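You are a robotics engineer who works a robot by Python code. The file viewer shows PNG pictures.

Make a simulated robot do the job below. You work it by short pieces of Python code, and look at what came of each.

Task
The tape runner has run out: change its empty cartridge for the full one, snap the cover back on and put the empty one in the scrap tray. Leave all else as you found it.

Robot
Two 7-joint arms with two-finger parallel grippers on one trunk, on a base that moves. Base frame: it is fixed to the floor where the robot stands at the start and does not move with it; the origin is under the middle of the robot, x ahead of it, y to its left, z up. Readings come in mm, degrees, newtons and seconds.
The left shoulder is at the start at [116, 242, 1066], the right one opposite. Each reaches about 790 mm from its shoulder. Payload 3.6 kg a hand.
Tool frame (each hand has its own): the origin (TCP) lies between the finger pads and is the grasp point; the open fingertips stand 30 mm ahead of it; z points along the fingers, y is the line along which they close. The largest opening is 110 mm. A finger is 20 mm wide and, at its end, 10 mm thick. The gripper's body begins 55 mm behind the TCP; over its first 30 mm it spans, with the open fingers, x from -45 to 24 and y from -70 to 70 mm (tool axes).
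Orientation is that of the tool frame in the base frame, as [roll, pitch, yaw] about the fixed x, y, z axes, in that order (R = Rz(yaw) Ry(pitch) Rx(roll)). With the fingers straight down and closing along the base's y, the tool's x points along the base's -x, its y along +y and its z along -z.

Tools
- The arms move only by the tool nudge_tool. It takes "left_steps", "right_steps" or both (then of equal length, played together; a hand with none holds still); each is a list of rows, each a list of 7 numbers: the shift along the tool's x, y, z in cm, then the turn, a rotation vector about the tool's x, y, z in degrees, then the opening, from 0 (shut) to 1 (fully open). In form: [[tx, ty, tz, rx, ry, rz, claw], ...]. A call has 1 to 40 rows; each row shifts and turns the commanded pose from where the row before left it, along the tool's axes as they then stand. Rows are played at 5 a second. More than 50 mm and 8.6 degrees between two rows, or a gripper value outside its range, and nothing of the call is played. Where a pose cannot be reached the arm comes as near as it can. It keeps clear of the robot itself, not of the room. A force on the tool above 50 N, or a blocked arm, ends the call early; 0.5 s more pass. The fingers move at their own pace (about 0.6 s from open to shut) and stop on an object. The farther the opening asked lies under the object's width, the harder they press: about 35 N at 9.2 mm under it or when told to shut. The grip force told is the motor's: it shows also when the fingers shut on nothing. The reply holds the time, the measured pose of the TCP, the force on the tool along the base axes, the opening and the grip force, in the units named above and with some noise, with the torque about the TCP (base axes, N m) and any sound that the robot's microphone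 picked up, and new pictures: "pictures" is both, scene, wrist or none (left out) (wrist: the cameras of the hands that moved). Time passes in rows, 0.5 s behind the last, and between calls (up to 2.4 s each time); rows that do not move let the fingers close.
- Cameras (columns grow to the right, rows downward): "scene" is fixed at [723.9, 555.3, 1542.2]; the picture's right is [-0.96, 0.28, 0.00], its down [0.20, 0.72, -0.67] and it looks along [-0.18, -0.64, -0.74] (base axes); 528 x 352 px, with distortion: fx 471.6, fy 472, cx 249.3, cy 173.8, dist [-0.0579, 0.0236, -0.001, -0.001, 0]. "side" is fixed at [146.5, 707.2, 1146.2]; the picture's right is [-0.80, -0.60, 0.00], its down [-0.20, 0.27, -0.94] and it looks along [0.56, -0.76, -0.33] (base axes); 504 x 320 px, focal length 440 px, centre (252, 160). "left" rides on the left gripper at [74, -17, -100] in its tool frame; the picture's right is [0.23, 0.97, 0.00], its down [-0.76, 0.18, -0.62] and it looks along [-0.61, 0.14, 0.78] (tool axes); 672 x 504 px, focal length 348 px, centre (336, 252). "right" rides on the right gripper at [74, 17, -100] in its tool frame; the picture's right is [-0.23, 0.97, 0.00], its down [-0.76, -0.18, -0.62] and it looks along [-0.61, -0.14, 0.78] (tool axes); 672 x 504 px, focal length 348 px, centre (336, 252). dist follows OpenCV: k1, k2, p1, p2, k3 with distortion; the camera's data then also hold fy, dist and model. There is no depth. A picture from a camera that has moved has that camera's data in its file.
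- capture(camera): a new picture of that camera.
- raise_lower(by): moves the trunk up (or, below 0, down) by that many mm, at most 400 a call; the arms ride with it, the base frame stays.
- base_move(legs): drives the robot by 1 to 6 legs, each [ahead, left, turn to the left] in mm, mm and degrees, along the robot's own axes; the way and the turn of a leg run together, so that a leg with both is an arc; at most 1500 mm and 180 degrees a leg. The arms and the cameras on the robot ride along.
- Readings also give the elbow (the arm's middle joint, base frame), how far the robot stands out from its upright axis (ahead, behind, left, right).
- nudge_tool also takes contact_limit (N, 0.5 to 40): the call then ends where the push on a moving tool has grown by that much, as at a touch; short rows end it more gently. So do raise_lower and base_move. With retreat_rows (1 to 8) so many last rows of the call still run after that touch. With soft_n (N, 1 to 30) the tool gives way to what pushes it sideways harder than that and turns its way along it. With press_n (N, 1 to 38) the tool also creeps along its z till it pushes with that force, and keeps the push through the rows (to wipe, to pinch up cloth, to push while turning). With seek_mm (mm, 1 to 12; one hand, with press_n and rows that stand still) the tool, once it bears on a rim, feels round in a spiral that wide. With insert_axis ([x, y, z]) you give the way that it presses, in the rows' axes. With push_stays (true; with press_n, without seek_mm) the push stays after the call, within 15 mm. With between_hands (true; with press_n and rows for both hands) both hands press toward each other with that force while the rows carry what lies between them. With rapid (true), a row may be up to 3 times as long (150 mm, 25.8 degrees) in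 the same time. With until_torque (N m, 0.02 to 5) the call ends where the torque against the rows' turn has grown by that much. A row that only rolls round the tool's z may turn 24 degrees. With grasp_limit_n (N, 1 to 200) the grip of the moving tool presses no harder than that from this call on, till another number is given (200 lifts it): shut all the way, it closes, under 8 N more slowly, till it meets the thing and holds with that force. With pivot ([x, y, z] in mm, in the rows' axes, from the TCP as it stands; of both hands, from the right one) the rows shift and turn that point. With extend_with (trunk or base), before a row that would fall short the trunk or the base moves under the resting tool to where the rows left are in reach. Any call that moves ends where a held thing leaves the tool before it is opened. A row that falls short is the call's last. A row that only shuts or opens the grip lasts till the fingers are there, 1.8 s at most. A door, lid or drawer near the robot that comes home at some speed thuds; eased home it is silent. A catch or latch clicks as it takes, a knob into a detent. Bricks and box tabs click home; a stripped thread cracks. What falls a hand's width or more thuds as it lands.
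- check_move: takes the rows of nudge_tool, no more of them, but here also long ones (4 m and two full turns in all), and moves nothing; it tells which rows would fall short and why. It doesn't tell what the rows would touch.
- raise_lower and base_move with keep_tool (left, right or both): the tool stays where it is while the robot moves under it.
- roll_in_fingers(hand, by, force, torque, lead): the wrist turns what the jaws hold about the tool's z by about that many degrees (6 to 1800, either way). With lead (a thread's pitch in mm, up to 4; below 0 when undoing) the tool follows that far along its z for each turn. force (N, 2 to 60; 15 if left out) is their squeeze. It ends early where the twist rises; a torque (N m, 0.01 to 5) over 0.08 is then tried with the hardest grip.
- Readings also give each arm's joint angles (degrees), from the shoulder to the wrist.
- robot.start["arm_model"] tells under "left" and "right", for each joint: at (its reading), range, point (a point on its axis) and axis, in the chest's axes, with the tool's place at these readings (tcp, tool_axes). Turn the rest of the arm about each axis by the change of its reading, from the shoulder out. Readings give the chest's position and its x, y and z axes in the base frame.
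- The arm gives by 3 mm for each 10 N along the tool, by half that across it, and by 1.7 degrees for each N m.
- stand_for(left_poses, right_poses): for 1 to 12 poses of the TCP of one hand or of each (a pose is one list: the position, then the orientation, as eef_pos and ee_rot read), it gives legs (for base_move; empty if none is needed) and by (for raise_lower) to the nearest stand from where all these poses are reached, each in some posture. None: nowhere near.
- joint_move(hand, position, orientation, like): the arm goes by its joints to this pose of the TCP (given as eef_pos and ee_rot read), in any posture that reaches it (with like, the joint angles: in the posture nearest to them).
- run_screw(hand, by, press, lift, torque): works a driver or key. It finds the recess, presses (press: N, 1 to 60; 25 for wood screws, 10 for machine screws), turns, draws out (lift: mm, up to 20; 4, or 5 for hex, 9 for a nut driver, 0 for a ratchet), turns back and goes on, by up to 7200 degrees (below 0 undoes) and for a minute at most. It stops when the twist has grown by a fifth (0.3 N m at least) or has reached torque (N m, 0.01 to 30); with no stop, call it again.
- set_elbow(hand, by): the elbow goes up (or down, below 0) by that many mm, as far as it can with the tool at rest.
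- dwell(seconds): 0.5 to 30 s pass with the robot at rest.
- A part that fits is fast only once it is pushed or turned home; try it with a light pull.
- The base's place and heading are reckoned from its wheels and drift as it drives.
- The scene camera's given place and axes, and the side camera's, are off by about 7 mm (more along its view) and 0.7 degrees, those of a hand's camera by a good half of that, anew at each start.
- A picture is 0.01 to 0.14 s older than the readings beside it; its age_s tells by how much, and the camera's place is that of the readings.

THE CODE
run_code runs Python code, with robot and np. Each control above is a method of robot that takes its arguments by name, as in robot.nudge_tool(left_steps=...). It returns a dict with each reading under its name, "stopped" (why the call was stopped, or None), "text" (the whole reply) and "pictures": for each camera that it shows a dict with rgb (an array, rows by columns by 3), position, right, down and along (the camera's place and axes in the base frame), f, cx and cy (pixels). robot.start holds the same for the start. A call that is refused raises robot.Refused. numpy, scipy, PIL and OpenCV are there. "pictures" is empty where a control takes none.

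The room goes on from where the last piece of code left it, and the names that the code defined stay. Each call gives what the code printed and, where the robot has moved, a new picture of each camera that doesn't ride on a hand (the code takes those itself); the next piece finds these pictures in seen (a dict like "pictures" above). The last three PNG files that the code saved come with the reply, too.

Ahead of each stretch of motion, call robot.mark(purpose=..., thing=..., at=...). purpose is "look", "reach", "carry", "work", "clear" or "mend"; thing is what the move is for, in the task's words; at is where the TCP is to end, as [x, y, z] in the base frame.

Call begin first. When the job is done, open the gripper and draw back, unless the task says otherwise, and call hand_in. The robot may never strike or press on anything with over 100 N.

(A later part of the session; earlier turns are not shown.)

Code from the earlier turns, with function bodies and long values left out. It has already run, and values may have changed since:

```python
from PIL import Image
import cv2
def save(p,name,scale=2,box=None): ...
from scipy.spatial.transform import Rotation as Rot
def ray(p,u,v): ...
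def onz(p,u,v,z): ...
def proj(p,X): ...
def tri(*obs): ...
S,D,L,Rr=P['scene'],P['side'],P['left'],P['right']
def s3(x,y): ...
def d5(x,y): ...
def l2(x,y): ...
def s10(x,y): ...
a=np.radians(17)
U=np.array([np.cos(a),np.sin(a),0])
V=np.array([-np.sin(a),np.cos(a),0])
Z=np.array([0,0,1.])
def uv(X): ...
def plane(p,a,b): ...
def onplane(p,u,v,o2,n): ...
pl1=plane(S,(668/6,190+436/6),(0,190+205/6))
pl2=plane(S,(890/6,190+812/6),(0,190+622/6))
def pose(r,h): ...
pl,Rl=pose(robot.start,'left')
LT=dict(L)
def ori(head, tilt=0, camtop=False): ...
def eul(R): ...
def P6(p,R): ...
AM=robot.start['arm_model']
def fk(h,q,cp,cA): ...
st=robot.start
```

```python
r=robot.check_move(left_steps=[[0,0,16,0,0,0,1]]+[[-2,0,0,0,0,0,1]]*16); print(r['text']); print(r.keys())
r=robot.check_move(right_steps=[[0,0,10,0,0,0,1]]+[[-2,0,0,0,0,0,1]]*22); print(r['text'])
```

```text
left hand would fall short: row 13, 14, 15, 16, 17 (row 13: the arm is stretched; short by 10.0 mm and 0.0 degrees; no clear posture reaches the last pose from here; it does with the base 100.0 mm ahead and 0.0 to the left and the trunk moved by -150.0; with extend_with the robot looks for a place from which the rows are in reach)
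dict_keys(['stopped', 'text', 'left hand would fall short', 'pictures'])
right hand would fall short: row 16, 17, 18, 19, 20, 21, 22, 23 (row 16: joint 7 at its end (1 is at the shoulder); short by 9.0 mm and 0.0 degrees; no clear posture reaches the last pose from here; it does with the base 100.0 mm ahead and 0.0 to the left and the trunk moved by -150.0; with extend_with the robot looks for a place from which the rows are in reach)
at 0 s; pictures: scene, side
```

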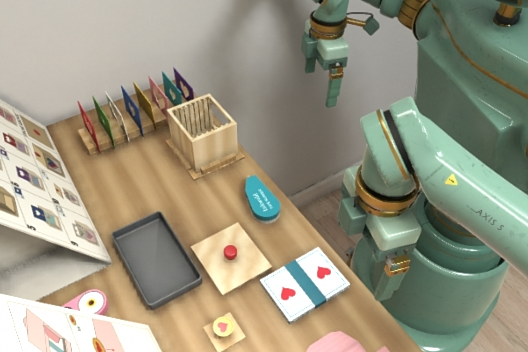

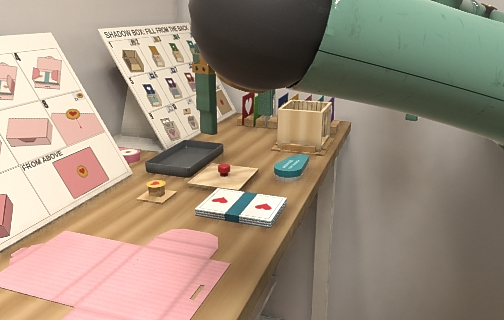

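```python
from scipy.optimize import least_squares
def chest(bx,by,hd,dz=0,dx=0):
    Rz=Rot.from_euler('z',hd,degrees=True).as_matrix()
    return np.array([bx,by,0])+Rz@np.array([99.7+dx,1.8,1070.6+dz]),(Rz@np.array(st['chest axes']).T).T
def ikpath(h,q0,ch,poses,n=15):
    q=np.array(q0,float);rg=np.array(AM[h]['range']);out=[]
    for (p1,R1) in poses:
        p0,R0,_=fk(h,q,*ch);rv=Rot.from_matrix(R1@R0.T).as_rotvec();minv=1e9
        for s in np.linspace(0,1,n+1)[1:]:
            p=p0+(np.array(p1)-p0)*s;R=Rot.from_rotvec(rv*s).as_matrix()@R0;qp=q.copy()
            def f(x):
                a,b,_=fk(h,x,*ch);return np.r_[a-p,300*Rot.from_matrix(b@R.T).as_rotvec(),0.1*(x-qp)]
            so=least_squares(f,np.clip(q,rg[:,0]+.1,rg[:,1]-.1),bounds=(rg[:,0],rg[:,1]),max_nfev=12);q=so.x
        pts=fk(h,q,*ch)[2]
        out.append((q.round(0),round(float(np.linalg.norm(so.fun[:6])),1),uv(pts[3]).round(0),round(float(np.linalg.norm(pts[5]-pts[1])))))
    return out
for (bu,bv,hd) in [(190,0,10)]:
    b=bu*U+bv*V;ch=chest(b[0],b[1],hd);print(b)
    for h in ['left','right']:
        for o in ikpath(h,st[h+'_joint angles'],ch,[([550,45,885],ori(-85,0)),([550,45,880],ori(-85,20)),([760,105,900],ori(-30,20)),([875,162,876],ori(5,20))],8): print(h,o)
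```

```text
[181.7   55.55   0.  ]
left (array([  95.,   -2.,  -80.,  108.,  129., -129.,   60.]), 0.0, array([ 636.,  148., 1015.]), 400)
left (array([  78.,    6.,  -68.,  119.,  112., -122.,   50.]), 0.0, array([617., 196., 929.]), 355)
left (array([  87.,    4.,  -62.,   85.,   96., -118.,   69.]), 0.0, array([634., 185., 976.]), 482)
left (array([  93.,   -7.,  -62.,   45.,   79., -104.,   73.]), 0.1, array([ 629.,  126., 1014.]), 577)
right (array([  90.,   25.,  -73.,  133., -145.,  136.,  -32.]), 0.0, array([ 548., -395.,  993.]), 294)
right (array([ 101.,   15.,  -87.,  123., -144.,  146.,  -34.]), 0.0, array([ 577., -342., 1042.]), 339)
right (array([ 113.,   13.,  -97.,   89., -139.,  115., -103.]), 0.0, array([ 580., -330., 1100.]), 470)
right (array([ 106.,    0.,  -94.,   51., -131.,   91., -149.]), 0.1, array([ 591., -264., 1066.]), 567)
at 0 s; pictures: none, as the robot has not moved
```

```python
save(D,'a.png',8,(230,70,360,190))
print(tri(s3(580,420),(D,277,110)),tri(s3(712,368),(D,322,111)),tri(s3(630,282),(D,333,97)))
for px in [(580,420),(712,368),(630,282),(502,326)]: print(onz(*s3(*px),943),uv(onz(*s3(*px),943)))
for px in [(583,537),(735,468),(498,420)]: print(onz(*s3(*px),846),uv(onz(*s3(*px),846)))
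```

```text
(array([653.33, -70.05, 936.52]), [4.1, 4.1]) (array([561.6 , -94.35, 940.01]), [0.3, 0.3]) (array([ 590.11, -190.89,  946.95]), [4.9, 4.9])
[651.5  -68.22 943.  ] [ 603.09 -255.72  943.  ]
[562.19 -91.47 943.  ] [ 510.88 -251.84  943.  ]
[ 592.86 -189.58  943.  ] [ 511.53 -354.64  943.  ]
[ 682.93 -168.46  943.  ] [ 603.83 -360.77  943.  ]
[659.74 -60.69 846.  ] [ 613.16 -250.93  846.  ]
[547.21 -93.67 846.  ] [ 495.91 -249.57  846.  ]
[ 695.59 -185.2   846.  ] [ 611.05 -380.48  846.  ]
at 0 s; pictures: a.png
```

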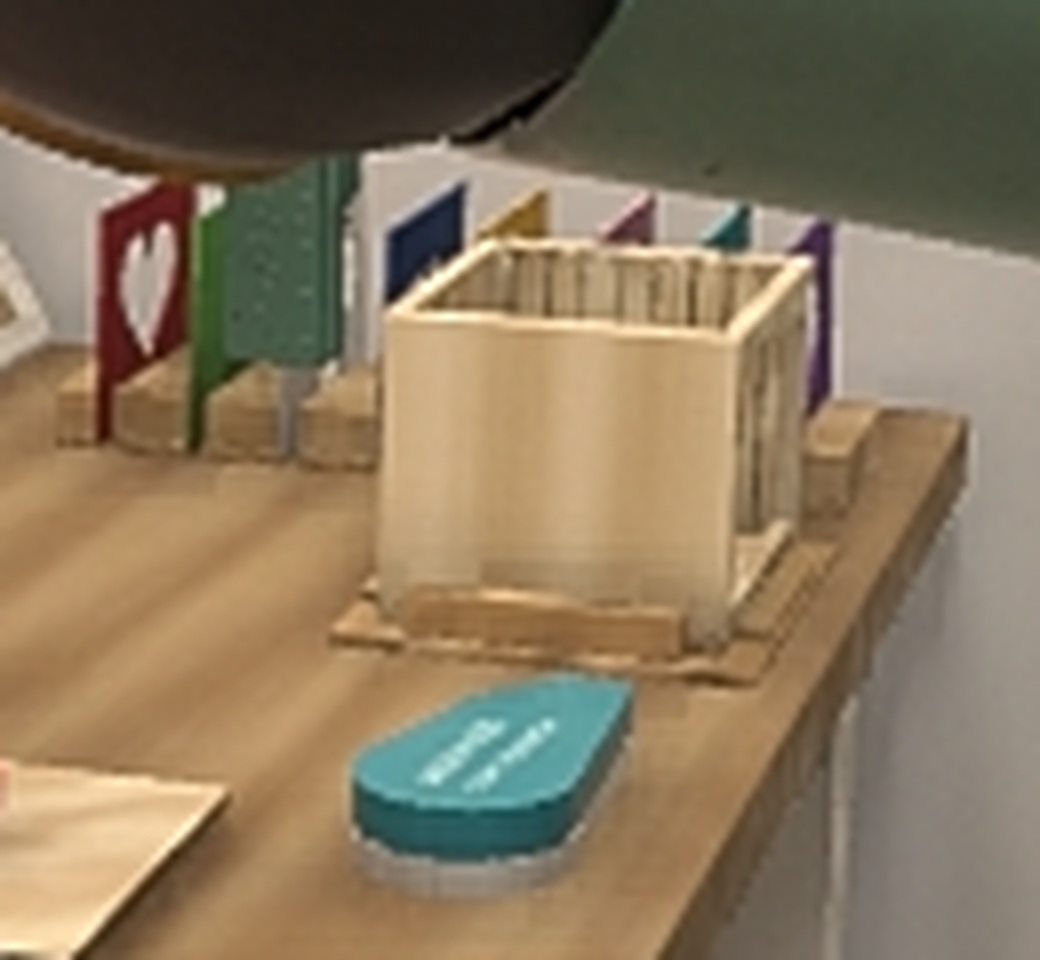

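```python
from scipy.spatial.transform import Slerp
last=dict(robot.start)
claw={'left':1.0,'right':1.0}
def rows_for(p0,R0,c0,wps,step=35,dstep=7.5,ease=True):
    # wps: list of (p,R,opening_mm or None); rounded corners, eased ends
    Ps=[np.array(p0,float)]+[np.array(w[0],float) for w in wps];Rs=[R0]+[w[1] for w in wps];Cs=[c0]
    for w in wps: Cs.append(Cs[-1] if len(w)<3 or w[2] is None else w[2]/110)
    Ls=[max(np.linalg.norm(Ps[i+1]-Ps[i])/step,np.degrees(Rot.from_matrix(Rs[i].T@Rs[i+1]).magnitude())/dstep,1e-3) for i in range(len(wps))]
    T=np.r_[0,np.cumsum(Ls)];n=int(np.ceil(T[-1]))
    sl=Slerp(T,Rot.from_matrix(Rs));ts=np.linspace(0,T[-1],n+1)
    pp=np.stack([np.interp(ts,T,[p[k] for p in Ps]) for k in range(3)],1)
    if ease and n>=2:
        def sm(a):
            a=np.concatenate([a[:1],a[:1],a,a[-1:],a[-1:]]);return .25*a[:-2]+.5*a[1:-1]+.25*a[2:]
        pp=sm(pp);ts=np.clip(sm(ts),0,T[-1])
    RR=sl(ts).as_matrix();cc=np.interp(ts,T,Cs);rows=[]
    for i in range(len(ts)-1):
        rows.append([float(x) for x in np.r_[RR[i].T@(pp[i+1]-pp[i])/10,Rot.from_matrix(RR[i].T@RR[i+1]).as_rotvec(degrees=True),np.clip(cc[i+1],0,1)]])
    return rows
def show(r,hs=('left','right')):
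    print('t',r.get('t'),'stopped:',r['stopped'])
    for h in hs:
        if h+'_eef_pos' in r: print(h,*[f"{k}={r[h+'_'+k]}" for k in ['eef_pos','ee_rot','force','ft_torque','opening','finger_force','joint angles','elbow']])
    known=set(robot.start.keys())
    ex={k:v for k,v in r.items() if k not in known}
    if ex: print(ex)
def go(left=None,right=None,check=False,step=35,dstep=7.5,ease=True,**kw):
    global last
    a={}
    for h,w in (('left',left),('right',right)):
        if w is not None: a[h+'_steps']=rows_for(*pose(last,h),claw[h],w,step,dstep,ease)
    n=max(len(v) for v in a.values())
    for v in a.values():
        while len(v)<n: v.append([0,0,0,0,0,0,v[-1][6]])
    if check: print(n,'rows:',robot.check_move(**a)['text']);return
    return play(**a,**kw)
def play(**a):
    global last
    r=robot.nudge_tool(**a);last={**last,**r}
    hs=[h for h in claw if h+'_steps' in a]
    for h in hs: claw[h]=a[h+'_steps'][-1][6]
    show(r,hs);return r
def cap(c): return robot.capture(camera=c)['pictures'][c]
print(robot.capture(camera='right')['text'])
print([cap('right')['position'] for i in range(4)])
B=np.array([182,56,0.]);RB=Rot.from_euler('z',10,degrees=True).as_matrix()
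def pre(p,R): return RB.T@(np.array(p)-B),RB.T@R
lw=[(*pre([560,250,1010],ori(-80,20)),80)]
rw=[(*pre([550,40,975],ori(-85,0)),90)]
print(lw[0][0],rw[0][0])
go(lw,rw,check=True)
```

```text
taken
[array([ 303.2, -148.1, 1078.5]), array([ 303.2, -148.1, 1078.5]), array([ 303.2, -148.1, 1078.5]), array([ 303.2, -148.1, 1078.5])]
[ 405.95  125.41 1010.  ] [359.63 -79.66 975.  ]
15 rows: every row is in reach
at 0 s; pictures: scene, side
```

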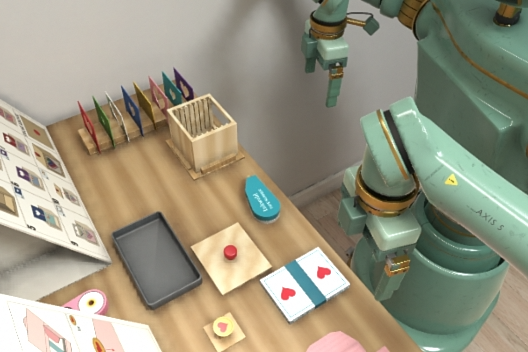

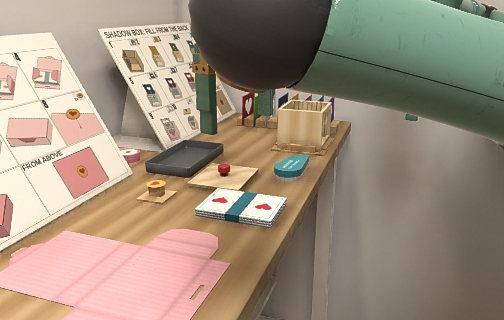

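```python
robot.mark(purpose='reach',thing='tape runner cover',at=[550,40,975])
r=go(lw,rw)
print(uv(np.array(r['right_elbow'])),r['stands out'])
if r['stopped'] is None:
    r=robot.base_move(legs=[[184,59,10]]);last={**last,**r};show(r);print(r['robot x, y, heading'],r['chest position'])
    R1=cap('right');L1=cap('left');save(R1,'a.png',2);save(L1,'b.png',2)
```

```text
t 4.2 stopped: None
left eef_pos=[405.1, 127.0, 1010.1] ee_rot=[179.8, 19.8, 90.0] force=[-0.4, 0.1, 0.3] ft_torque=[0.02, -0.03, -0.03] opening=78.9 finger_force=0.1 joint angles=[100.6, 45.1, -57.3, 127.8, 146.6, -117.0, 34.8] elbow=[352.4, 442.9, 1062.6]
right eef_pos=[358.1, -79.2, 973.6] ee_rot=[-179.9, 0.3, 85.3] force=[0.1, -1.0, -0.4] ft_torque=[0.02, 0.02, 0.02] opening=92.2 finger_force=0.1 joint angles=[103.5, 24.3, -66.3, 129.9, -130.0, 139.7, -31.4] elbow=[411.6, -346.1, 1067.9]
{"left joints allow a turn about the tool's z of": [230.0, -190.0], "right joints allow a turn about the tool's z of": [220.0, -150.0]}
[ 292.43 -451.32 1067.9 ] [476.0, 270.0, 519.0, 414.0]
t 7.5 stopped: None
left eef_pos=[558.1, 268.3, 1010.7] ee_rot=[180.0, 19.9, 99.9] force=[-1.2, 0.8, -0.4] ft_torque=[-0.04, 0.0, -0.03] opening=78.9 finger_force=0.0 joint angles=[100.6, 45.0, -57.3, 127.8, 146.6, -116.9, 34.9] elbow=[453.9, 574.1, 1061.7]
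right eef_pos=[547.7, 57.6, 975.2] ee_rot=[-179.8, 0.2, 95.2] force=[0.1, -0.7, 0.4] ft_torque=[0.0, 0.02, -0.02] opening=92.2 finger_force=0.1 joint angles=[103.5, 24.2, -66.3, 129.9, -130.0, 139.7, -31.5] elbow=[649.9, -196.0, 1067.4]
[184.8, 72.3, 9.8] [277.7, 91.1, 1071.6]
at 7 s; pictures: scene, side, a.png, b.png
```

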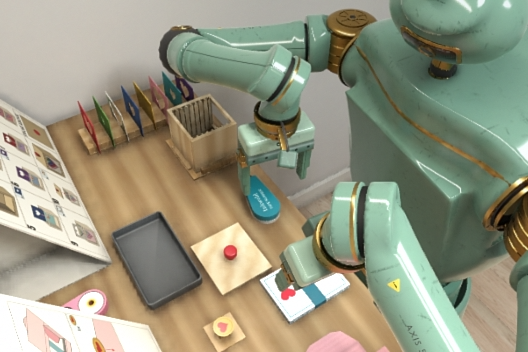

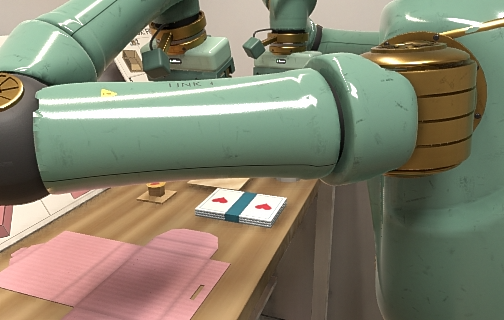

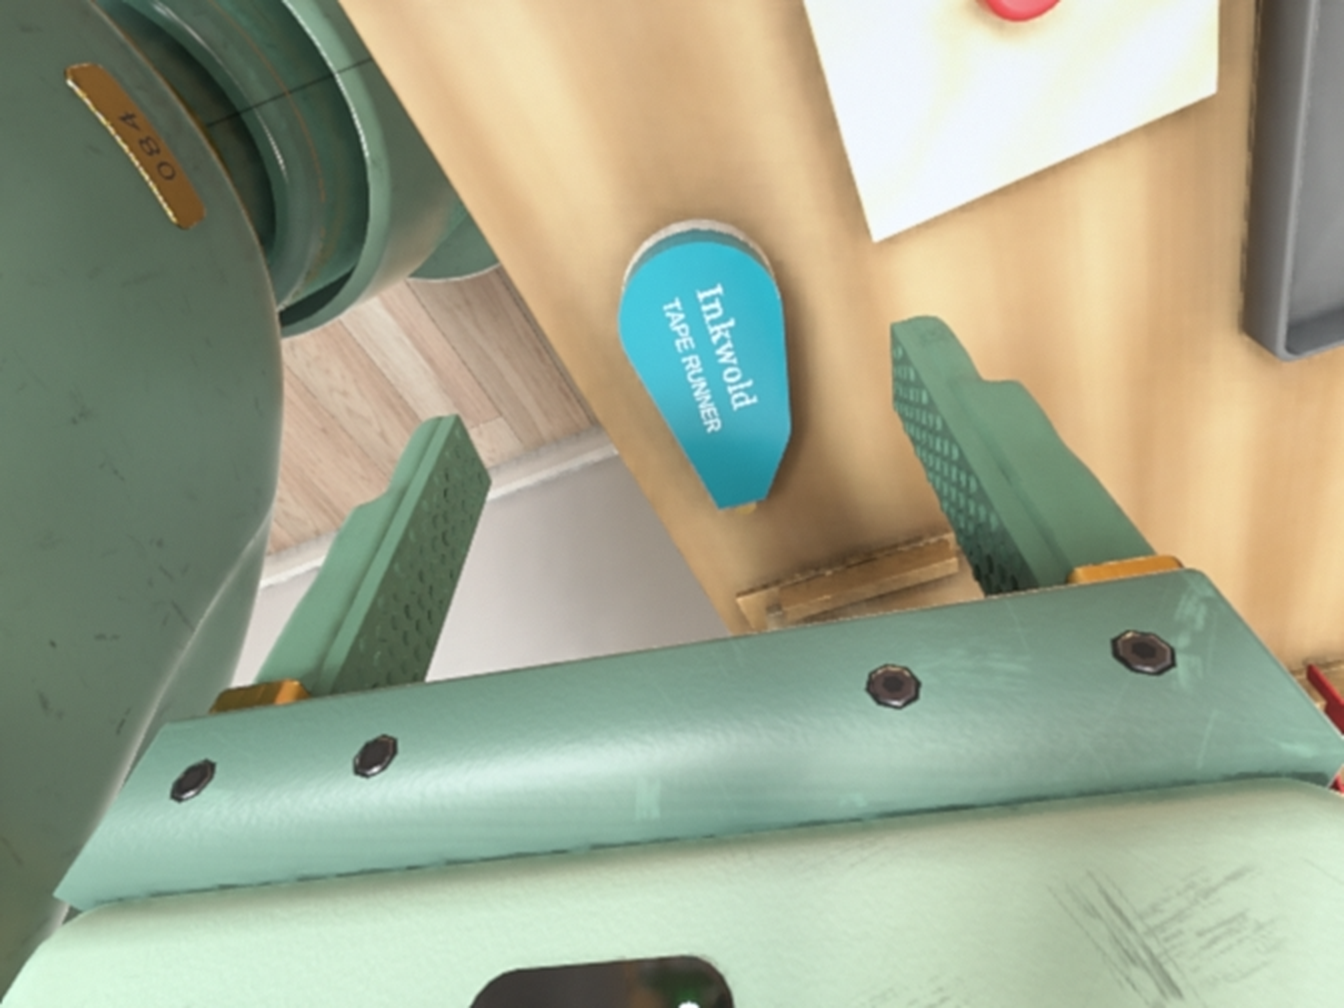

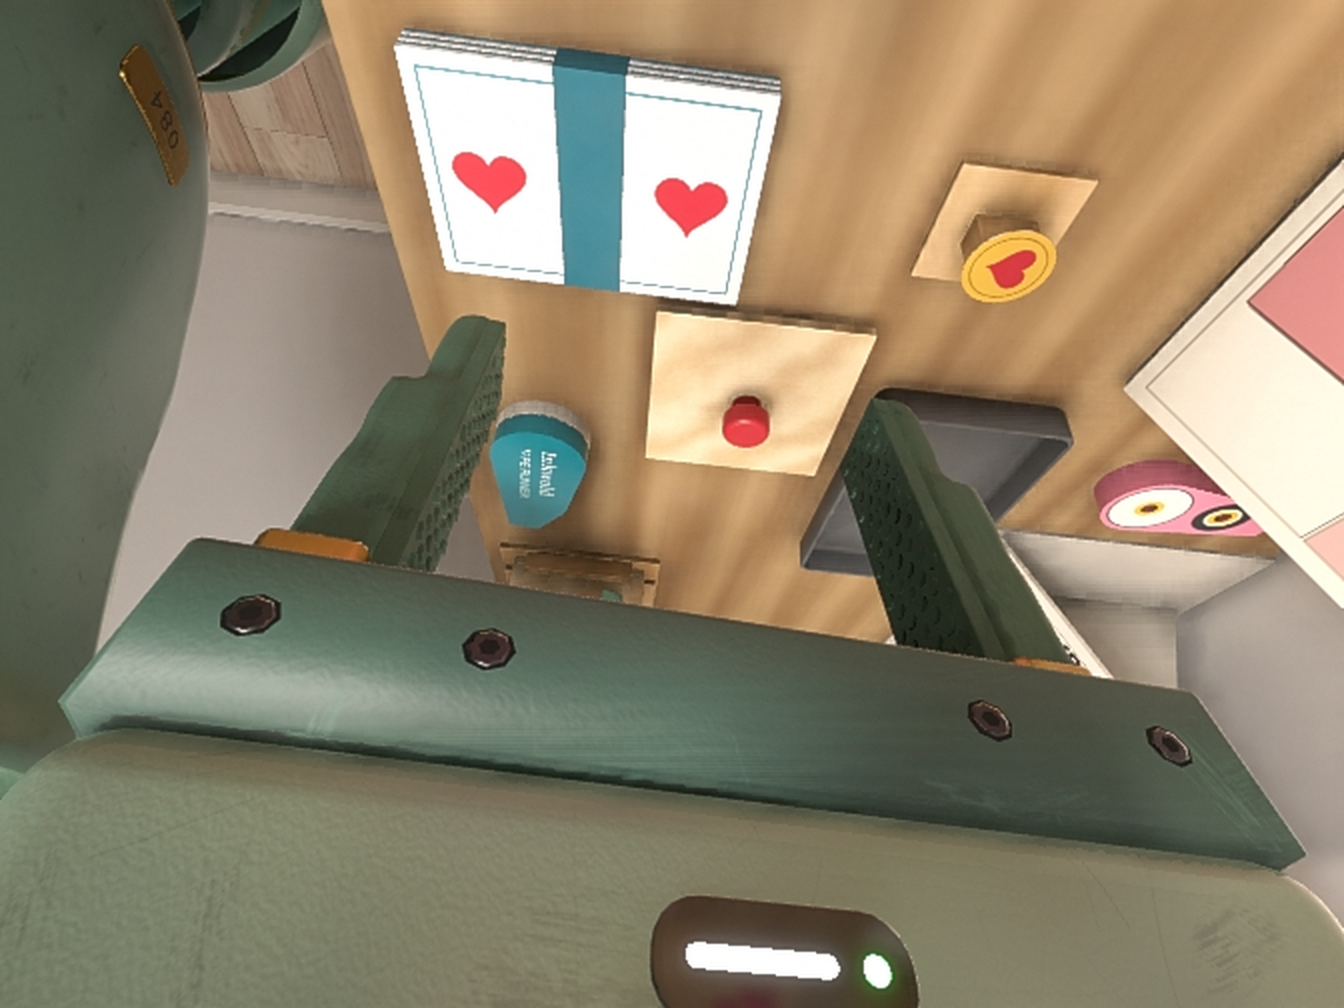

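```python
def intool(p,pos,R):
    T=dict(p);T['position']=R.T@(p['position']-pos)
    for k in ['right','down','along']: T[k]=R.T@p[k]
    return T
st1=dict(last)
for p,r_,h in [(L,st,'left'),(L1,st1,'left'),(Rr,st,'right'),(R1,st1,'right')]:
    T=intool(p,*pose(r_,h));print(h,T['position'],T['right']*100,T['along']*100)
def avg(c,n=6):
    ps=[cap(c) for i in range(n)];p=dict(ps[0]);p['rgb']=np.mean([q['rgb'] for q in ps],0).round().astype(np.uint8)
    print('frame diff',np.abs(ps[0]['rgb'].astype(float)-ps[1]['rgb']).mean());return p
R1=avg('right');L1=avg('left')
from PIL import ImageDraw
def patches(p,pts,name,h=12,sc=10,cols=6):
    im=Image.fromarray(p['rgb']);W=2*h*sc;out=Image.new('RGB',(W*cols,W*((len(pts)+cols-1)//cols)))
    for i,(k,(u,v)) in enumerate(pts.items()):
        M=np.array([[1/sc,0,u-h+.5/sc-.5],[0,1/sc,v-h+.5/sc-.5]])
        t=Image.fromarray(cv2.warpAffine(p['rgb'],M,(W,W),flags=cv2.INTER_CUBIC|cv2.WARP_INVERSE_MAP));d=ImageDraw.Draw(t);c=W/2
        for a,b in [((c-14,c),(c-4,c)),((c+4,c),(c+14,c)),((c,c-14),(c,c-4)),((c,c+4),(c,c+14))]: d.line([a,b],fill=(255,0,255))
        d.text((3,3),k,fill=(255,255,0));out.paste(t,(W*(i%cols),W*(i//cols)))
    out.save(name)
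hf=lambda d:{k:(v[0]/2,v[1]/2) for k,v in d.items()}
oR1=hf(dict(n1=(719,508),n2=(766,499),sh=(791,428),lid1=(874,242),lid4=(1217,93),boxb=(737,596),tray1=(1283,360),s1=(192,779),s2=(375,756),s3=(893,686),s4=(1143,652),fa=(457,415),fb=(491,479),fc=(891,323),fd=(892,403)))
oL1=hf(dict(n1=(511,525),n2=(539,529),sh=(566,512),lid1=(646,457),lid4=(812,476),lid3=(876,335),lid2=(656,311),c1=(446,271),c2=(394,46),c3=(780,95),c4=(737,305),sb1=(911,277),sb2=(964,163),sb3=(1098,181),boxb=(500,547),reel=(1150,508),reel2=(1221,517),b2=(1124,389),s1=(250,614),s2=(488,649),s3=(990,720),s4=(1169,745),fa=(505,322),fc=(874,398),fd=(840,465)))
patches(R1,oR1,'a.png');patches(L1,oL1,'b.png');save(R1,'c.png',6,(280,90,420,270))
```

```text
left [  73.57  -17.95 -101.33] [22.92 97.34  0.25] [-60.66  14.08  78.25]
left [  71.15  -16.83 -101.05] [22.74 97.39 -0.22] [-60.71  14.35  78.16]
right [ 74.73  18.97 -99.9 ] [-22.62  97.41  -0.03] [-60.69 -14.07  78.22]
right [  74.19   19.19 -100.23] [-22.83  97.36  -0.13] [-60.65 -14.12  78.24]
frame diff 9.690348245779793
frame diff 12.978716891849333
at 7 s; pictures: a.png, b.png, c.png
```

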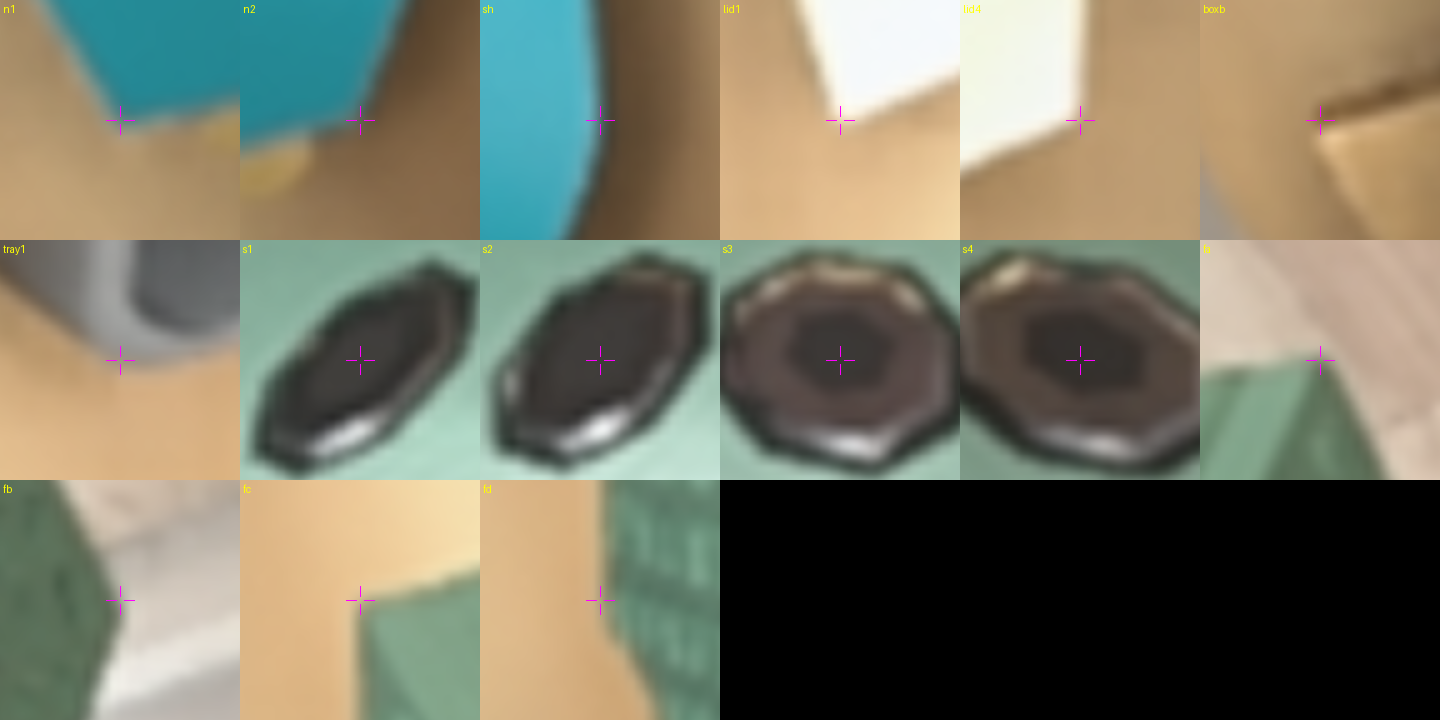

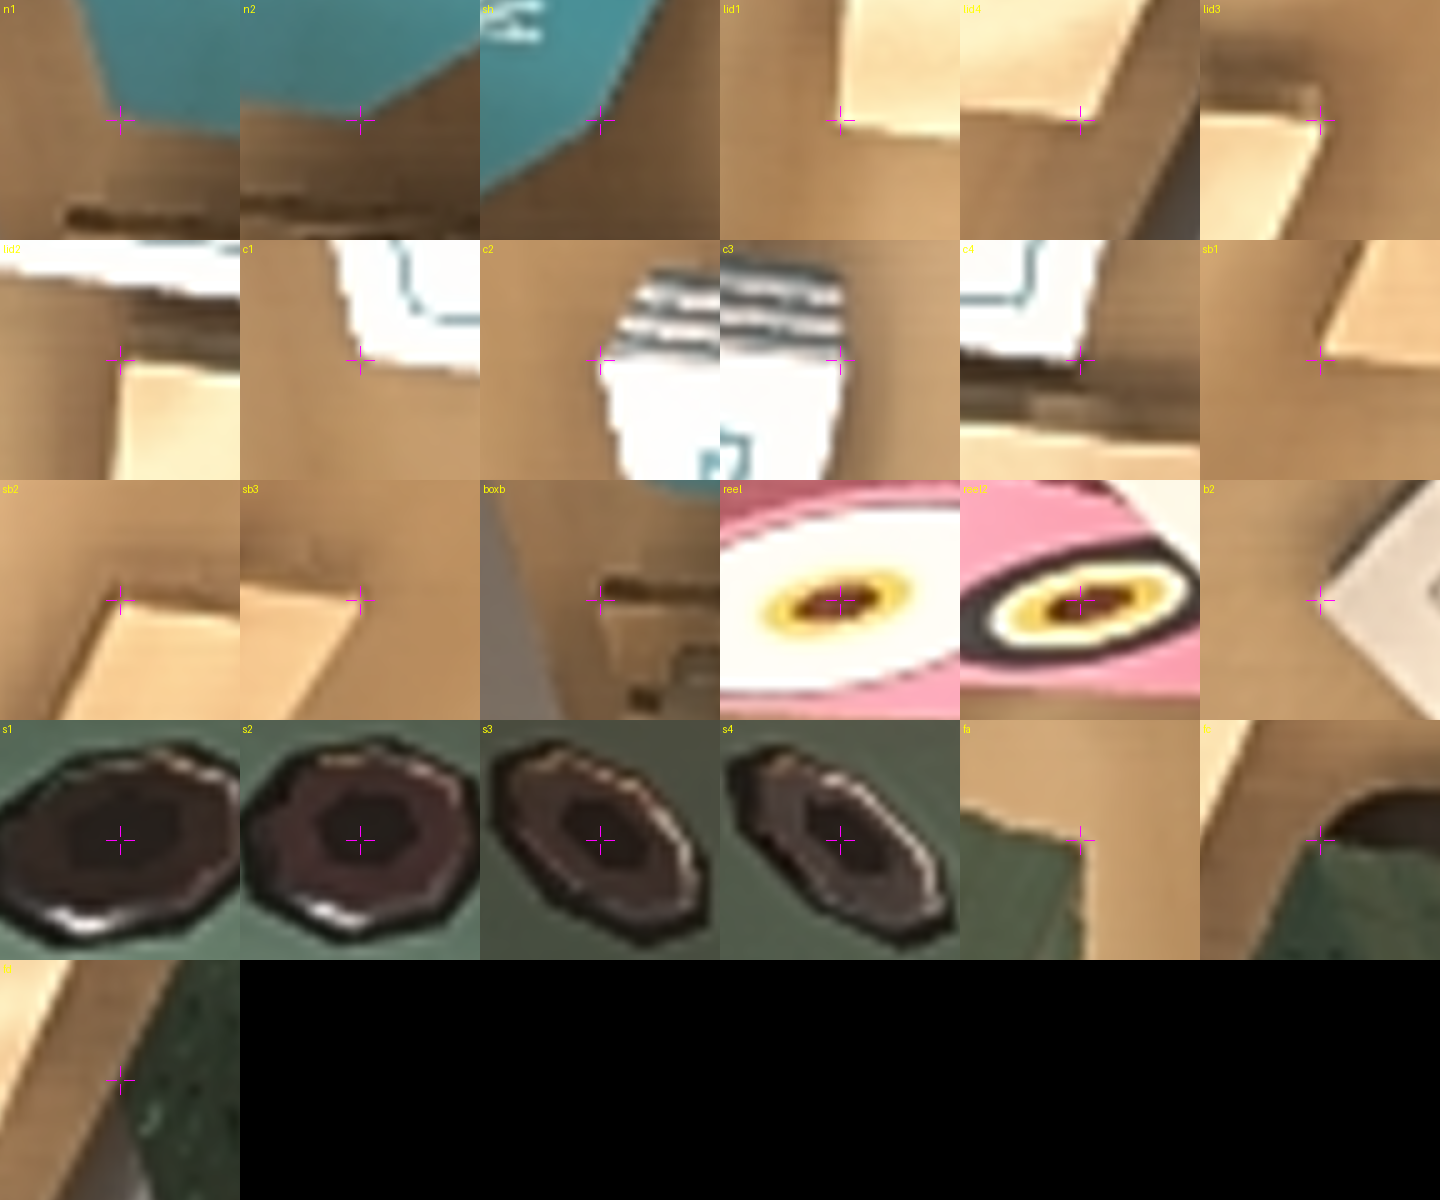

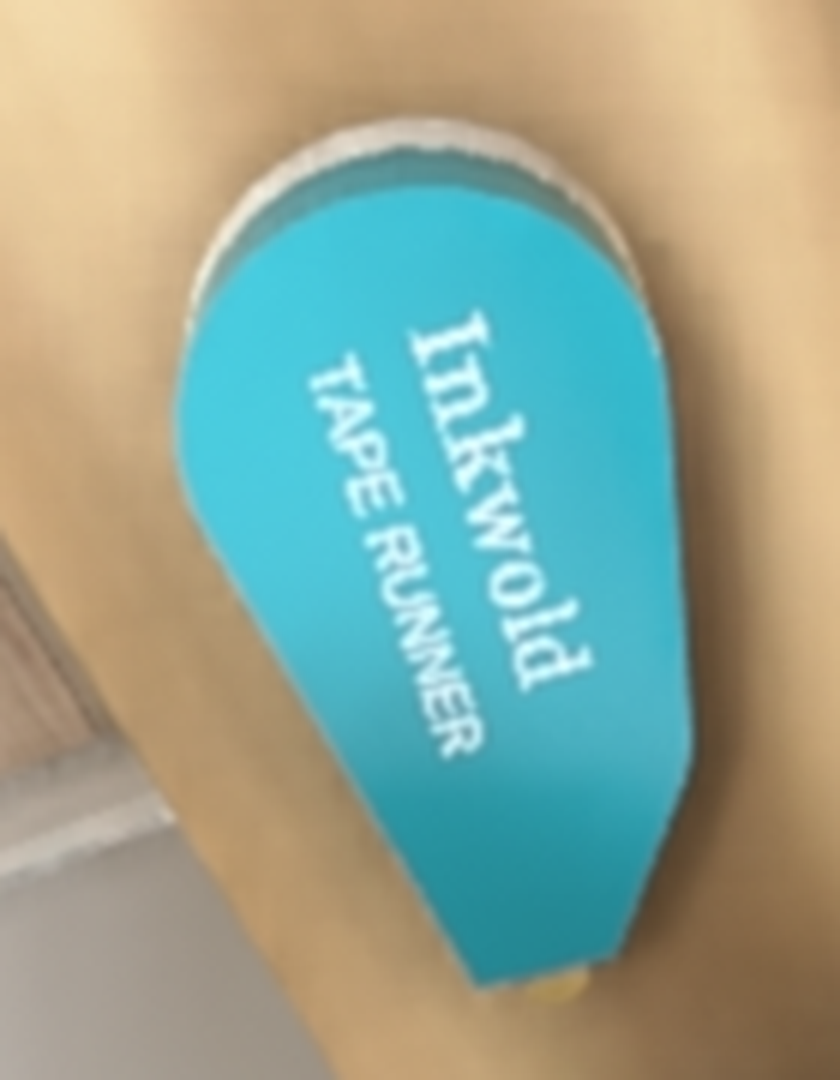

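```python
def camR(p):
    M=np.stack([p['right'],p['down'],p['along']],1);u,_,vt=np.linalg.svd(M);return u@vt
MN={}
for h,s in (('left',-1),('right',1)):
    r_=np.array([-s*.2275,.9738,0]);r_/=np.linalg.norm(r_);a_=np.array([-.6229*r_[1],.6229*r_[0],.7823]);a_/=np.linalg.norm(a_)
    MN[h]=(np.array([74,s*17.3,-100]),np.stack([r_,np.cross(a_,r_),a_],1))
def tcp(p,h):
    R=camR(p)@MN[h][1].T;return p['position']-R@MN[h][0],R
def mk(p,pos,C):
    q=dict(p);q['position']=pos;q['right'],q['down'],q['along']=C.T;return q
rv=lambda v:Rot.from_rotvec(v,degrees=True).as_matrix()
def toolcam(p,h,e): return mk(p,MN[h][0]+e[:3],rv(e[3:])@MN[h][1])
def adj(d,k,du,dv): d[k]=(d[k][0]+du,d[k][1]+dv)
adj(oR1,'n1',0,1.5);adj(oR1,'n2',-.3,0);adj(oR1,'sh',0.3,2);adj(oR1,'boxb',-.3,2);adj(oR1,'fd',.8,2.5);adj(oR1,'fb',.5,1);adj(oR1,'fc',-.2,.7);adj(oR1,'lid1',0,.3);oR1.pop('tray1')
for k in ['s1','s2','s3','s4']: adj(oR1,k,0,-1);adj(oL1,k,.6,-.6)
adj(oL1,'n1',-.8,0);adj(oL1,'lid4',1.2,.3);adj(oL1,'lid3',.4,-.3);adj(oL1,'lid1',0,.3);adj(oL1,'fa',0,.8);adj(oL1,'fc',-1,0);adj(oL1,'fd',0,1.5);adj(oL1,'reel',-.3,.3);adj(oL1,'reel2',1,.3);adj(oL1,'sb3',.8,0);adj(oL1,'sb1',0,-.3)
th=lambda d:{k:(v[0]/3,v[1]/3) for k,v in d.items()}
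oS=th(dict(c1=(953,741),c2=(1049,850),c3=(871,958),c4=(780,841),lid1=(714,668),lid2=(817,799),lid3=(670,882),lid4=(573,741),sb1=(690,938),sb2=(736,1008),boxb=(735,468),b2=(445,976)))
oS.update(n1=(255.5,174.8),n2=(246.8,178),sh=(245.1,189.8),reel=(547/6,190+678/6))
oD={k:(100+v[0]/5,120+v[1]/5) for k,v in dict(c1=(933,388),c2=(856,507),c3=(475,444),c4=(588,341),lid1=(795,241),lid3=(440,315),lid4=(558,215),sb1=(385,356),sb2=(308,414),sb3=(185,394),reel=(140,160),b2=(160,268)).items()}
oL=hf(dict(c1=(355,127),c2=(592,108),c3=(628,403),c4=(446,414),lid1=(166,366),lid3=(458,517),sb1=(519,512),sb2=(608,509),fa=(430,308),fc=(937,412),fd=(902,478)))
oR=hf(dict(fa=(419,422),fb=(457,487),fc=(936,314),fd=(936,398)))
# frames: (picture, camera, obs, before the drive, opening)
FR=[(S,'scene',oS,0,0),(D,'side',oD,0,0),(L,'left',oL,1,110),(Rr,'right',oR,1,109.8),(L1,'left',oL1,0,78.9),(R1,'right',oR1,0,92.2)]
GK=['s1','s2','s3','s4','fa','fb','fc','fd']
CAL={c:np.zeros(6) for c in ['left','right','scene','side']};CAL['drift']=np.zeros(3)
def cal(p,c,old=0,C=None):
    C=C or CAL;e=C[c]
    if c in('scene','side'): return mk(p,p['position']+e[:3],rv(e[3:])@camR(p))
    t,R=tcp(p,c)
    if old: Rd=rv([0,0,C['drift'][2]]);t=Rd@t+np.r_[C['drift'][:2],0];R=Rd@R
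    return mk(p,t+R@(MN[c][0]+e[:3]),R@rv(e[3:])@MN[c][1])
ZC={}
def BA():
    global CAL,PT
    cnt={}
    for f in FR:
        for k in f[2]:
            if k not in GK: cnt.setdefault(k,[]).append((cal(f[0],f[1],f[3]),*f[2][k]))
    ks=[k for k in cnt if len(cnt[k])>1]
    x0=np.r_[np.zeros(27),[42,25,-63,9],np.concatenate([tri(*cnt[k])[0] for k in ks])]
    def un(x): return dict(left=x[:6],right=x[6:12],scene=x[12:18],side=x[18:24],drift=x[24:27]),x[27:31],dict(zip(ks,x[31:].reshape(-1,3)))
    def f(x,pr=False):
        C,g,X=un(x);res=[x[:12]/np.tile([2.5]*3+[.35]*3,2),x[12:24]/np.tile([7]*3+[.7]*3,2),x[24:27]/[4,4,.4],[(g[3]-9.5)/1]]
        for p,c,o,old,op in FR:
            cam=cal(p,c,old,C);e={}
            G=dict(s1=[24.5,-g[0],g[2]],s2=[24.5,-g[1],g[2]],s3=[24.5,g[1],g[2]],s4=[24.5,g[0],g[2]],fa=[g[3],-op/2,30],fb=[-g[3],-op/2,30],fc=[g[3],op/2,30],fd=[-g[3],op/2,30])
            for k,px in o.items():
                if k in GK: e[k]=proj(toolcam(p,c,C[c]),G[k])[0]-px;res.append(e[k]/1.0)
                elif k in X: e[k]=proj(cam,X[k])[0]-px;res.append(e[k]/.5)
            if pr: print(c,' '.join(f'{k}:{v[0]:.1f},{v[1]:.1f}' for k,v in e.items()))
        return np.concatenate(res)
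    so=least_squares(f,x0,loss='soft_l1');f(so.x,True);CAL,g,PT=un(so.x)
    print(CAL,g);print(PT);print('sd',np.sqrt(np.diag(np.linalg.inv(so.jac.T@so.jac)))[:34])
BA()
def top(p,z,c,half=70,sc=6,grid=10):
    # up = +x, left = +y
    n=int(2*half*sc);i,j=np.mgrid[0:n,0:n];X=np.stack([c[0]+half-(i+.5)/sc,c[1]+half-(j+.5)/sc,np.full(i.shape,float(z))],-1)
    q=proj(p,X.reshape(-1,3)).reshape(n,n,2).astype(np.float32)-.5
    a=cv2.remap(p['rgb'],q[...,0],q[...,1],cv2.INTER_CUBIC)
    if not grid: return a
    im=Image.fromarray(a);d=ImageDraw.Draw(im,'RGBA')
    for g in range(int(np.ceil((c[0]-half)/grid)*grid),int(c[0]+half),grid): y=(c[0]+half-g)*sc;d.line([(0,y),(n,y)],fill=(0,0,0,50));d.text((0,y),str(g),fill=(0,0,0))
    for g in range(int(np.ceil((c[1]-half)/grid)*grid),int(c[1]+half),grid): y=(c[1]+half-g)*sc;d.line([(y,0),(y,n)],fill=(0,0,0,50));d.text((y+2,0),str(g),fill=(0,0,0))
    return im
top(cal(R1,'right'),PT['n2'][2],(550,30),70,7).save('a.png')
```

```text
scene c1:0.2,-0.7 c2:0.0,0.1 c3:-0.1,1.5 c4:-0.3,-0.5 lid1:0.1,-0.4 lid2:0.1,-0.2 lid3:-0.4,0.3 lid4:0.1,-0.4 sb1:0.1,-1.2 sb2:0.5,0.4 boxb:-0.1,0.4 b2:-0.1,0.1 n1:-0.1,0.1 n2:-0.1,0.1 sh:0.1,0.6 reel:0.0,-0.1
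side c1:0.2,-0.1 c2:-0.2,-0.4 c3:0.2,0.1 c4:0.2,0.0 lid1:-0.4,0.3 lid3:-0.7,-0.1 lid4:0.8,0.1 sb1:-0.1,0.3 sb2:0.4,0.2 sb3:-0.7,-0.1 reel:-0.2,-0.0 b2:0.5,-0.3
left c1:0.1,0.0 c2:-0.2,-0.1 c3:0.3,0.0 c4:0.1,0.3 lid1:-0.3,0.1 lid3:0.5,-0.7 sb1:-0.3,0.8 sb2:-0.1,-0.0 fa:-1.9,-0.6 fc:-1.0,0.5 fd:-1.5,1.1
right fa:0.9,-0.1 fb:-0.1,0.9 fc:0.5,0.3 fd:0.1,-0.5
left n1:0.3,0.0 n2:0.1,0.0 sh:0.3,0.1 lid1:0.0,-0.1 lid4:-0.1,-0.7 lid3:-0.3,0.9 lid2:0.1,-0.1 c1:0.3,-0.1 c2:0.1,-0.2 c3:-0.1,0.3 c4:-0.1,-0.3 sb1:-0.0,-0.5 sb2:0.2,0.2 sb3:-0.2,-0.0 boxb:0.3,0.0 reel:-0.0,-0.0 b2:0.0,-0.2 s1:0.1,-0.6 s2:0.5,-0.7 s3:0.5,0.4 s4:0.6,1.0 fa:-0.2,-0.2 fc:-1.4,0.6 fd:-1.3,0.2
right n1:-0.2,0.1 n2:-0.1,0.0 sh:-0.1,0.2 lid1:-0.0,-0.1 lid4:0.2,-0.0 boxb:-0.2,0.2 s1:-0.1,1.0 s2:0.0,-0.0 s3:-0.1,-0.4 s4:-0.7,-0.3 fa:0.7,-0.5 fb:-0.0,0.6 fc:0.4,-0.2 fd:0.3,-1.5
{'left': array([ 0.58, -1.69, -3.07,  0.19,  0.03,  0.38]), 'right': array([ 2.54, -0.55,  0.37,  0.03, -0.36, -0.18]), 'scene': array([ 1.23, -2.08, 18.03,  0.08, -0.3 ,  0.63]), 'side': array([ 2.69, -5.  ,  3.86, -0.02,  0.06, -0.12]), 'drift': array([ 1.72, -2.66,  0.11])} [ 43.94  24.12 -63.15   9.5 ]
{'c1': array([490.99, 144.94, 856.1 ]), 'c2': array([465.74, 227.69, 855.8 ]), 'c3': array([581.95, 263.02, 855.28]), 'c4': array([607.97, 179.98, 854.63]), 'lid1': array([612.79,  53.52, 851.61]), 'lid2': array([579.05, 158.8 , 851.46]), 'lid3': array([673.09, 187.46, 850.85]), 'lid4': array([706.42,  82.12, 850.9 ]), 'sb1': array([668.55, 217.93, 846.13]), 'sb2': array([654.79, 264.74, 845.56]), 'boxb': array([ 556.49, -108.4 ,  848.52]), 'b2': array([799.88, 206.75, 846.04]), 'n1': array([554.01, -37.16, 867.07]), 'n2': array([572.35, -34.3 , 866.23]), 'sh': array([583.21,  -5.34, 865.72]), 'reel': array([883.38, 149.91, 857.24]), 'sb3':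 array([701.34, 279.01, 845.79])}
sd [0.47 0.22 0.48 0.09 0.17 0.12 0.52 0.3  0.5  0.1  0.23 0.14 4.86 3.66 4.96 0.34 0.34 0.18 2.82 3.91 3.75 0.32 0.24 0.23 0.75 1.96 0.17 0.35 0.21 0.43 0.17
 0.46 1.01 1.3 ]
at 7 s; pictures: a.png
```

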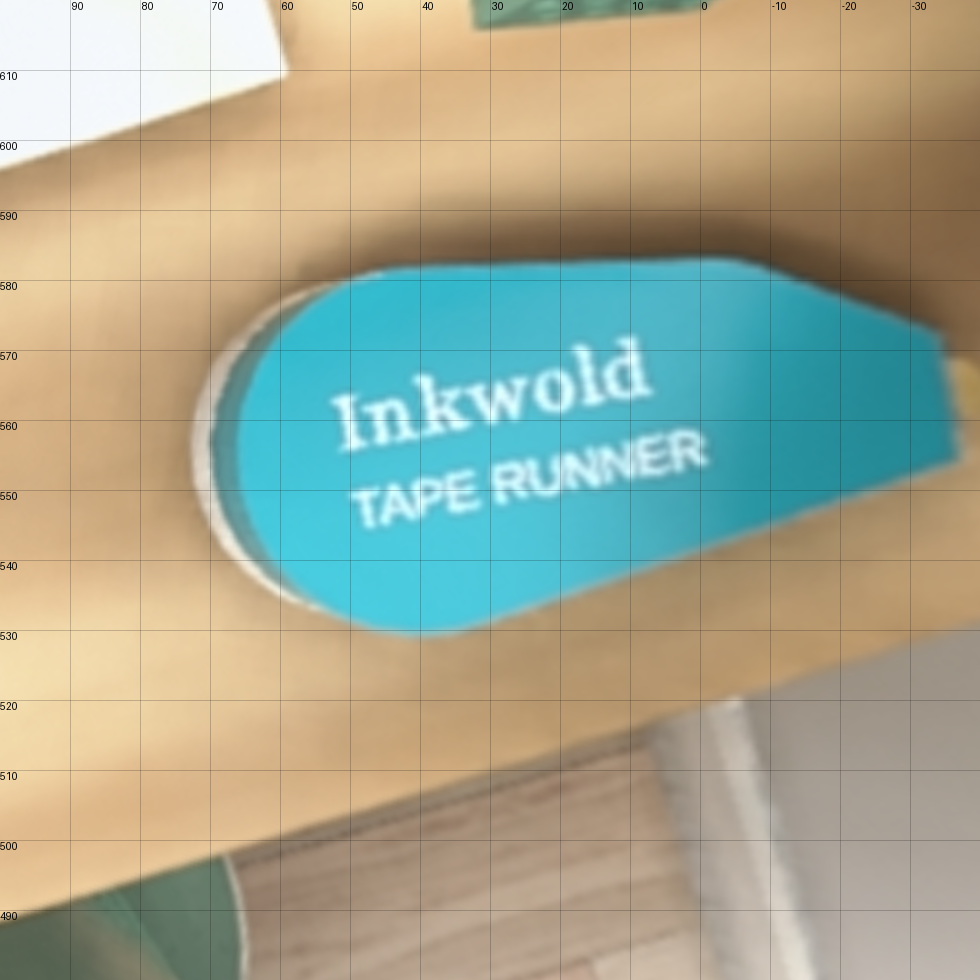

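```python
def unwrap(p,c,rad,a0,a1,z0=835,z1=875,sc=12):
    an=np.radians(np.linspace(a0,a1,int(np.radians(abs(a1-a0))*rad*sc)));zs=z1-(np.arange((z1-z0)*sc)+.5)/sc
    A,Zs=np.meshgrid(an,zs);X=np.stack([c[0]+rad*np.cos(A),c[1]+rad*np.sin(A),Zs],-1)
    q=proj(p,X.reshape(-1,3)).reshape(*A.shape,2).astype(np.float32)-.5
    im=Image.fromarray(cv2.remap(p['rgb'],q[...,0],q[...,1],cv2.INTER_CUBIC));d=ImageDraw.Draw(im,'RGBA')
    for z in range(z0,z1,5): d.line([(0,(z1-z)*sc),(im.width,(z1-z)*sc)],fill=(0,0,0,60));d.text((0,(z1-z)*sc),str(z),fill=(0,0,0))
    return im
unwrap(cal(L1,'left'),(555.6,39.8),26.3,10,170).save('a.png');unwrap(cal(L,'left',1),(555.6,39.8),26.3,45,205).save('b.png');unwrap(cal(Rr,'right',1),(555.6,39.8),26.3,130,290).save('c.png')
```

```text
at 7 s; pictures: a.png, b.png, c.png
```

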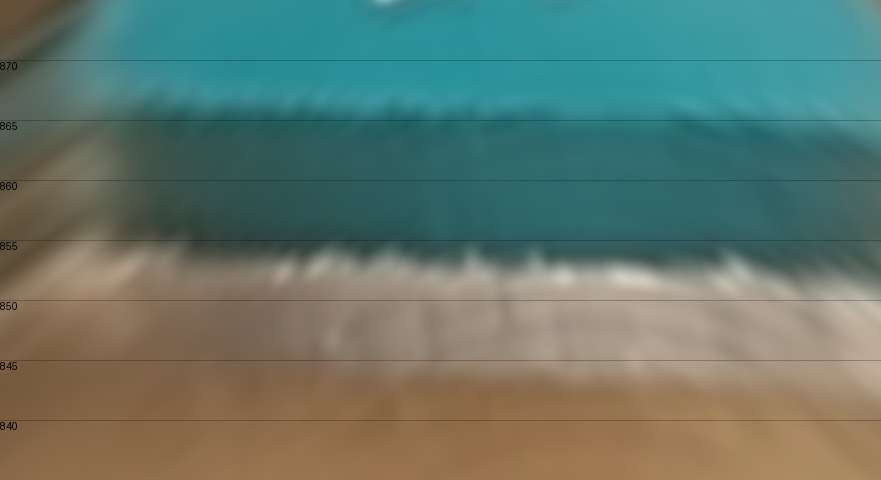

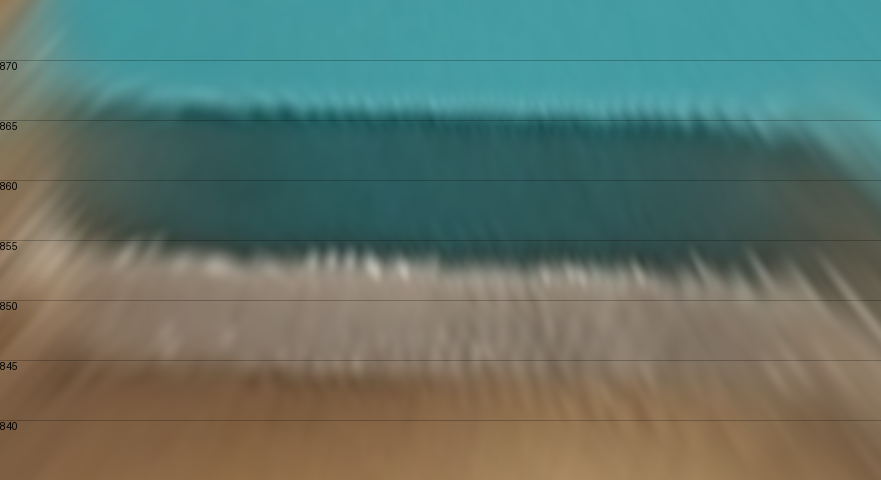

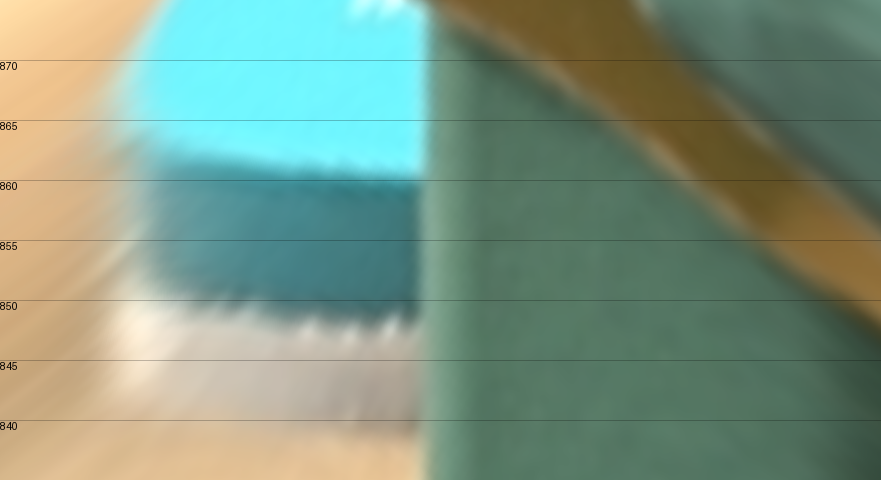

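```python
HD=-79.7;F=np.array([np.cos(np.radians(HD)),np.sin(np.radians(HD)),0]);C0=np.array([555.6,39.8,0])
_pose=pose
LOG=[]
def now(h):
    return tcp(cap(h),h)
def go(left=None,right=None,check=False,step=35,dstep=7.5,ease=True,hold=0,**kw):
    a={}
    for h,w in (('left',left),('right',right)):
        if w is not None: a[h+'_steps']=rows_for(*now(h),claw[h],w,step,dstep,ease)
    n=max(len(v) for v in a.values())+hold
    for v in a.values():
        while len(v)<n: v.append([0,0,0,0,0,0,v[-1][6]])
    if check: print(n,'rows:',robot.check_move(**a)['text']);return
    return play(**a,**kw)
def play(**a):
    global last
    r=robot.nudge_tool(**a);last={**last,**r}
    hs=[h for h in claw if h+'_steps' in a]
    for h in hs: claw[h]=a[h+'_steps'][-1][6]
    show(r,hs)
    for h in claw:
        p,R=now(h);LOG.append((h,p,np.array(r[h+'_eef_pos'])));print(' cam-derived',h,p,np.array(eul(R)),'reading minus that',r[h+'_eef_pos']-p)
    return r
g=C0+5*F
robot.mark(purpose='reach',thing='tape runner cover',at=[float(g[0]),float(g[1]),885.])
r=go(right=[(g+Z*903,ori(HD),72)],step=20)
R2=avg('right');save(R2,'a.png',2)
```

```text
t 9.0 stopped: None
right eef_pos=[555.1, 33.8, 901.9] ee_rot=[179.9, -0.1, 100.5] force=[-1.0, 0.2, -0.8] ft_torque=[0.02, 0.05, 0.0] opening=72.9 finger_force=0.2 joint angles=[95.4, 31.8, -73.9, 135.6, -135.8, 130.3, -35.0] elbow=[636.2, -237.0, 1025.1]
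{"right joints allow a turn about the tool's z of": [230.0, -150.0]}
 cam-derived left [ 559.47  265.82 1012.64] [179.87  19.92  99.89] reading minus that [-1.17  2.18 -2.14]
 cam-derived right [555.31  35.13 902.99] [179.94  -0.07 100.46] reading minus that [-0.21 -1.33 -1.09]
frame diff 12.133553595049131
at 9 s; pictures: scene, side, a.png
```

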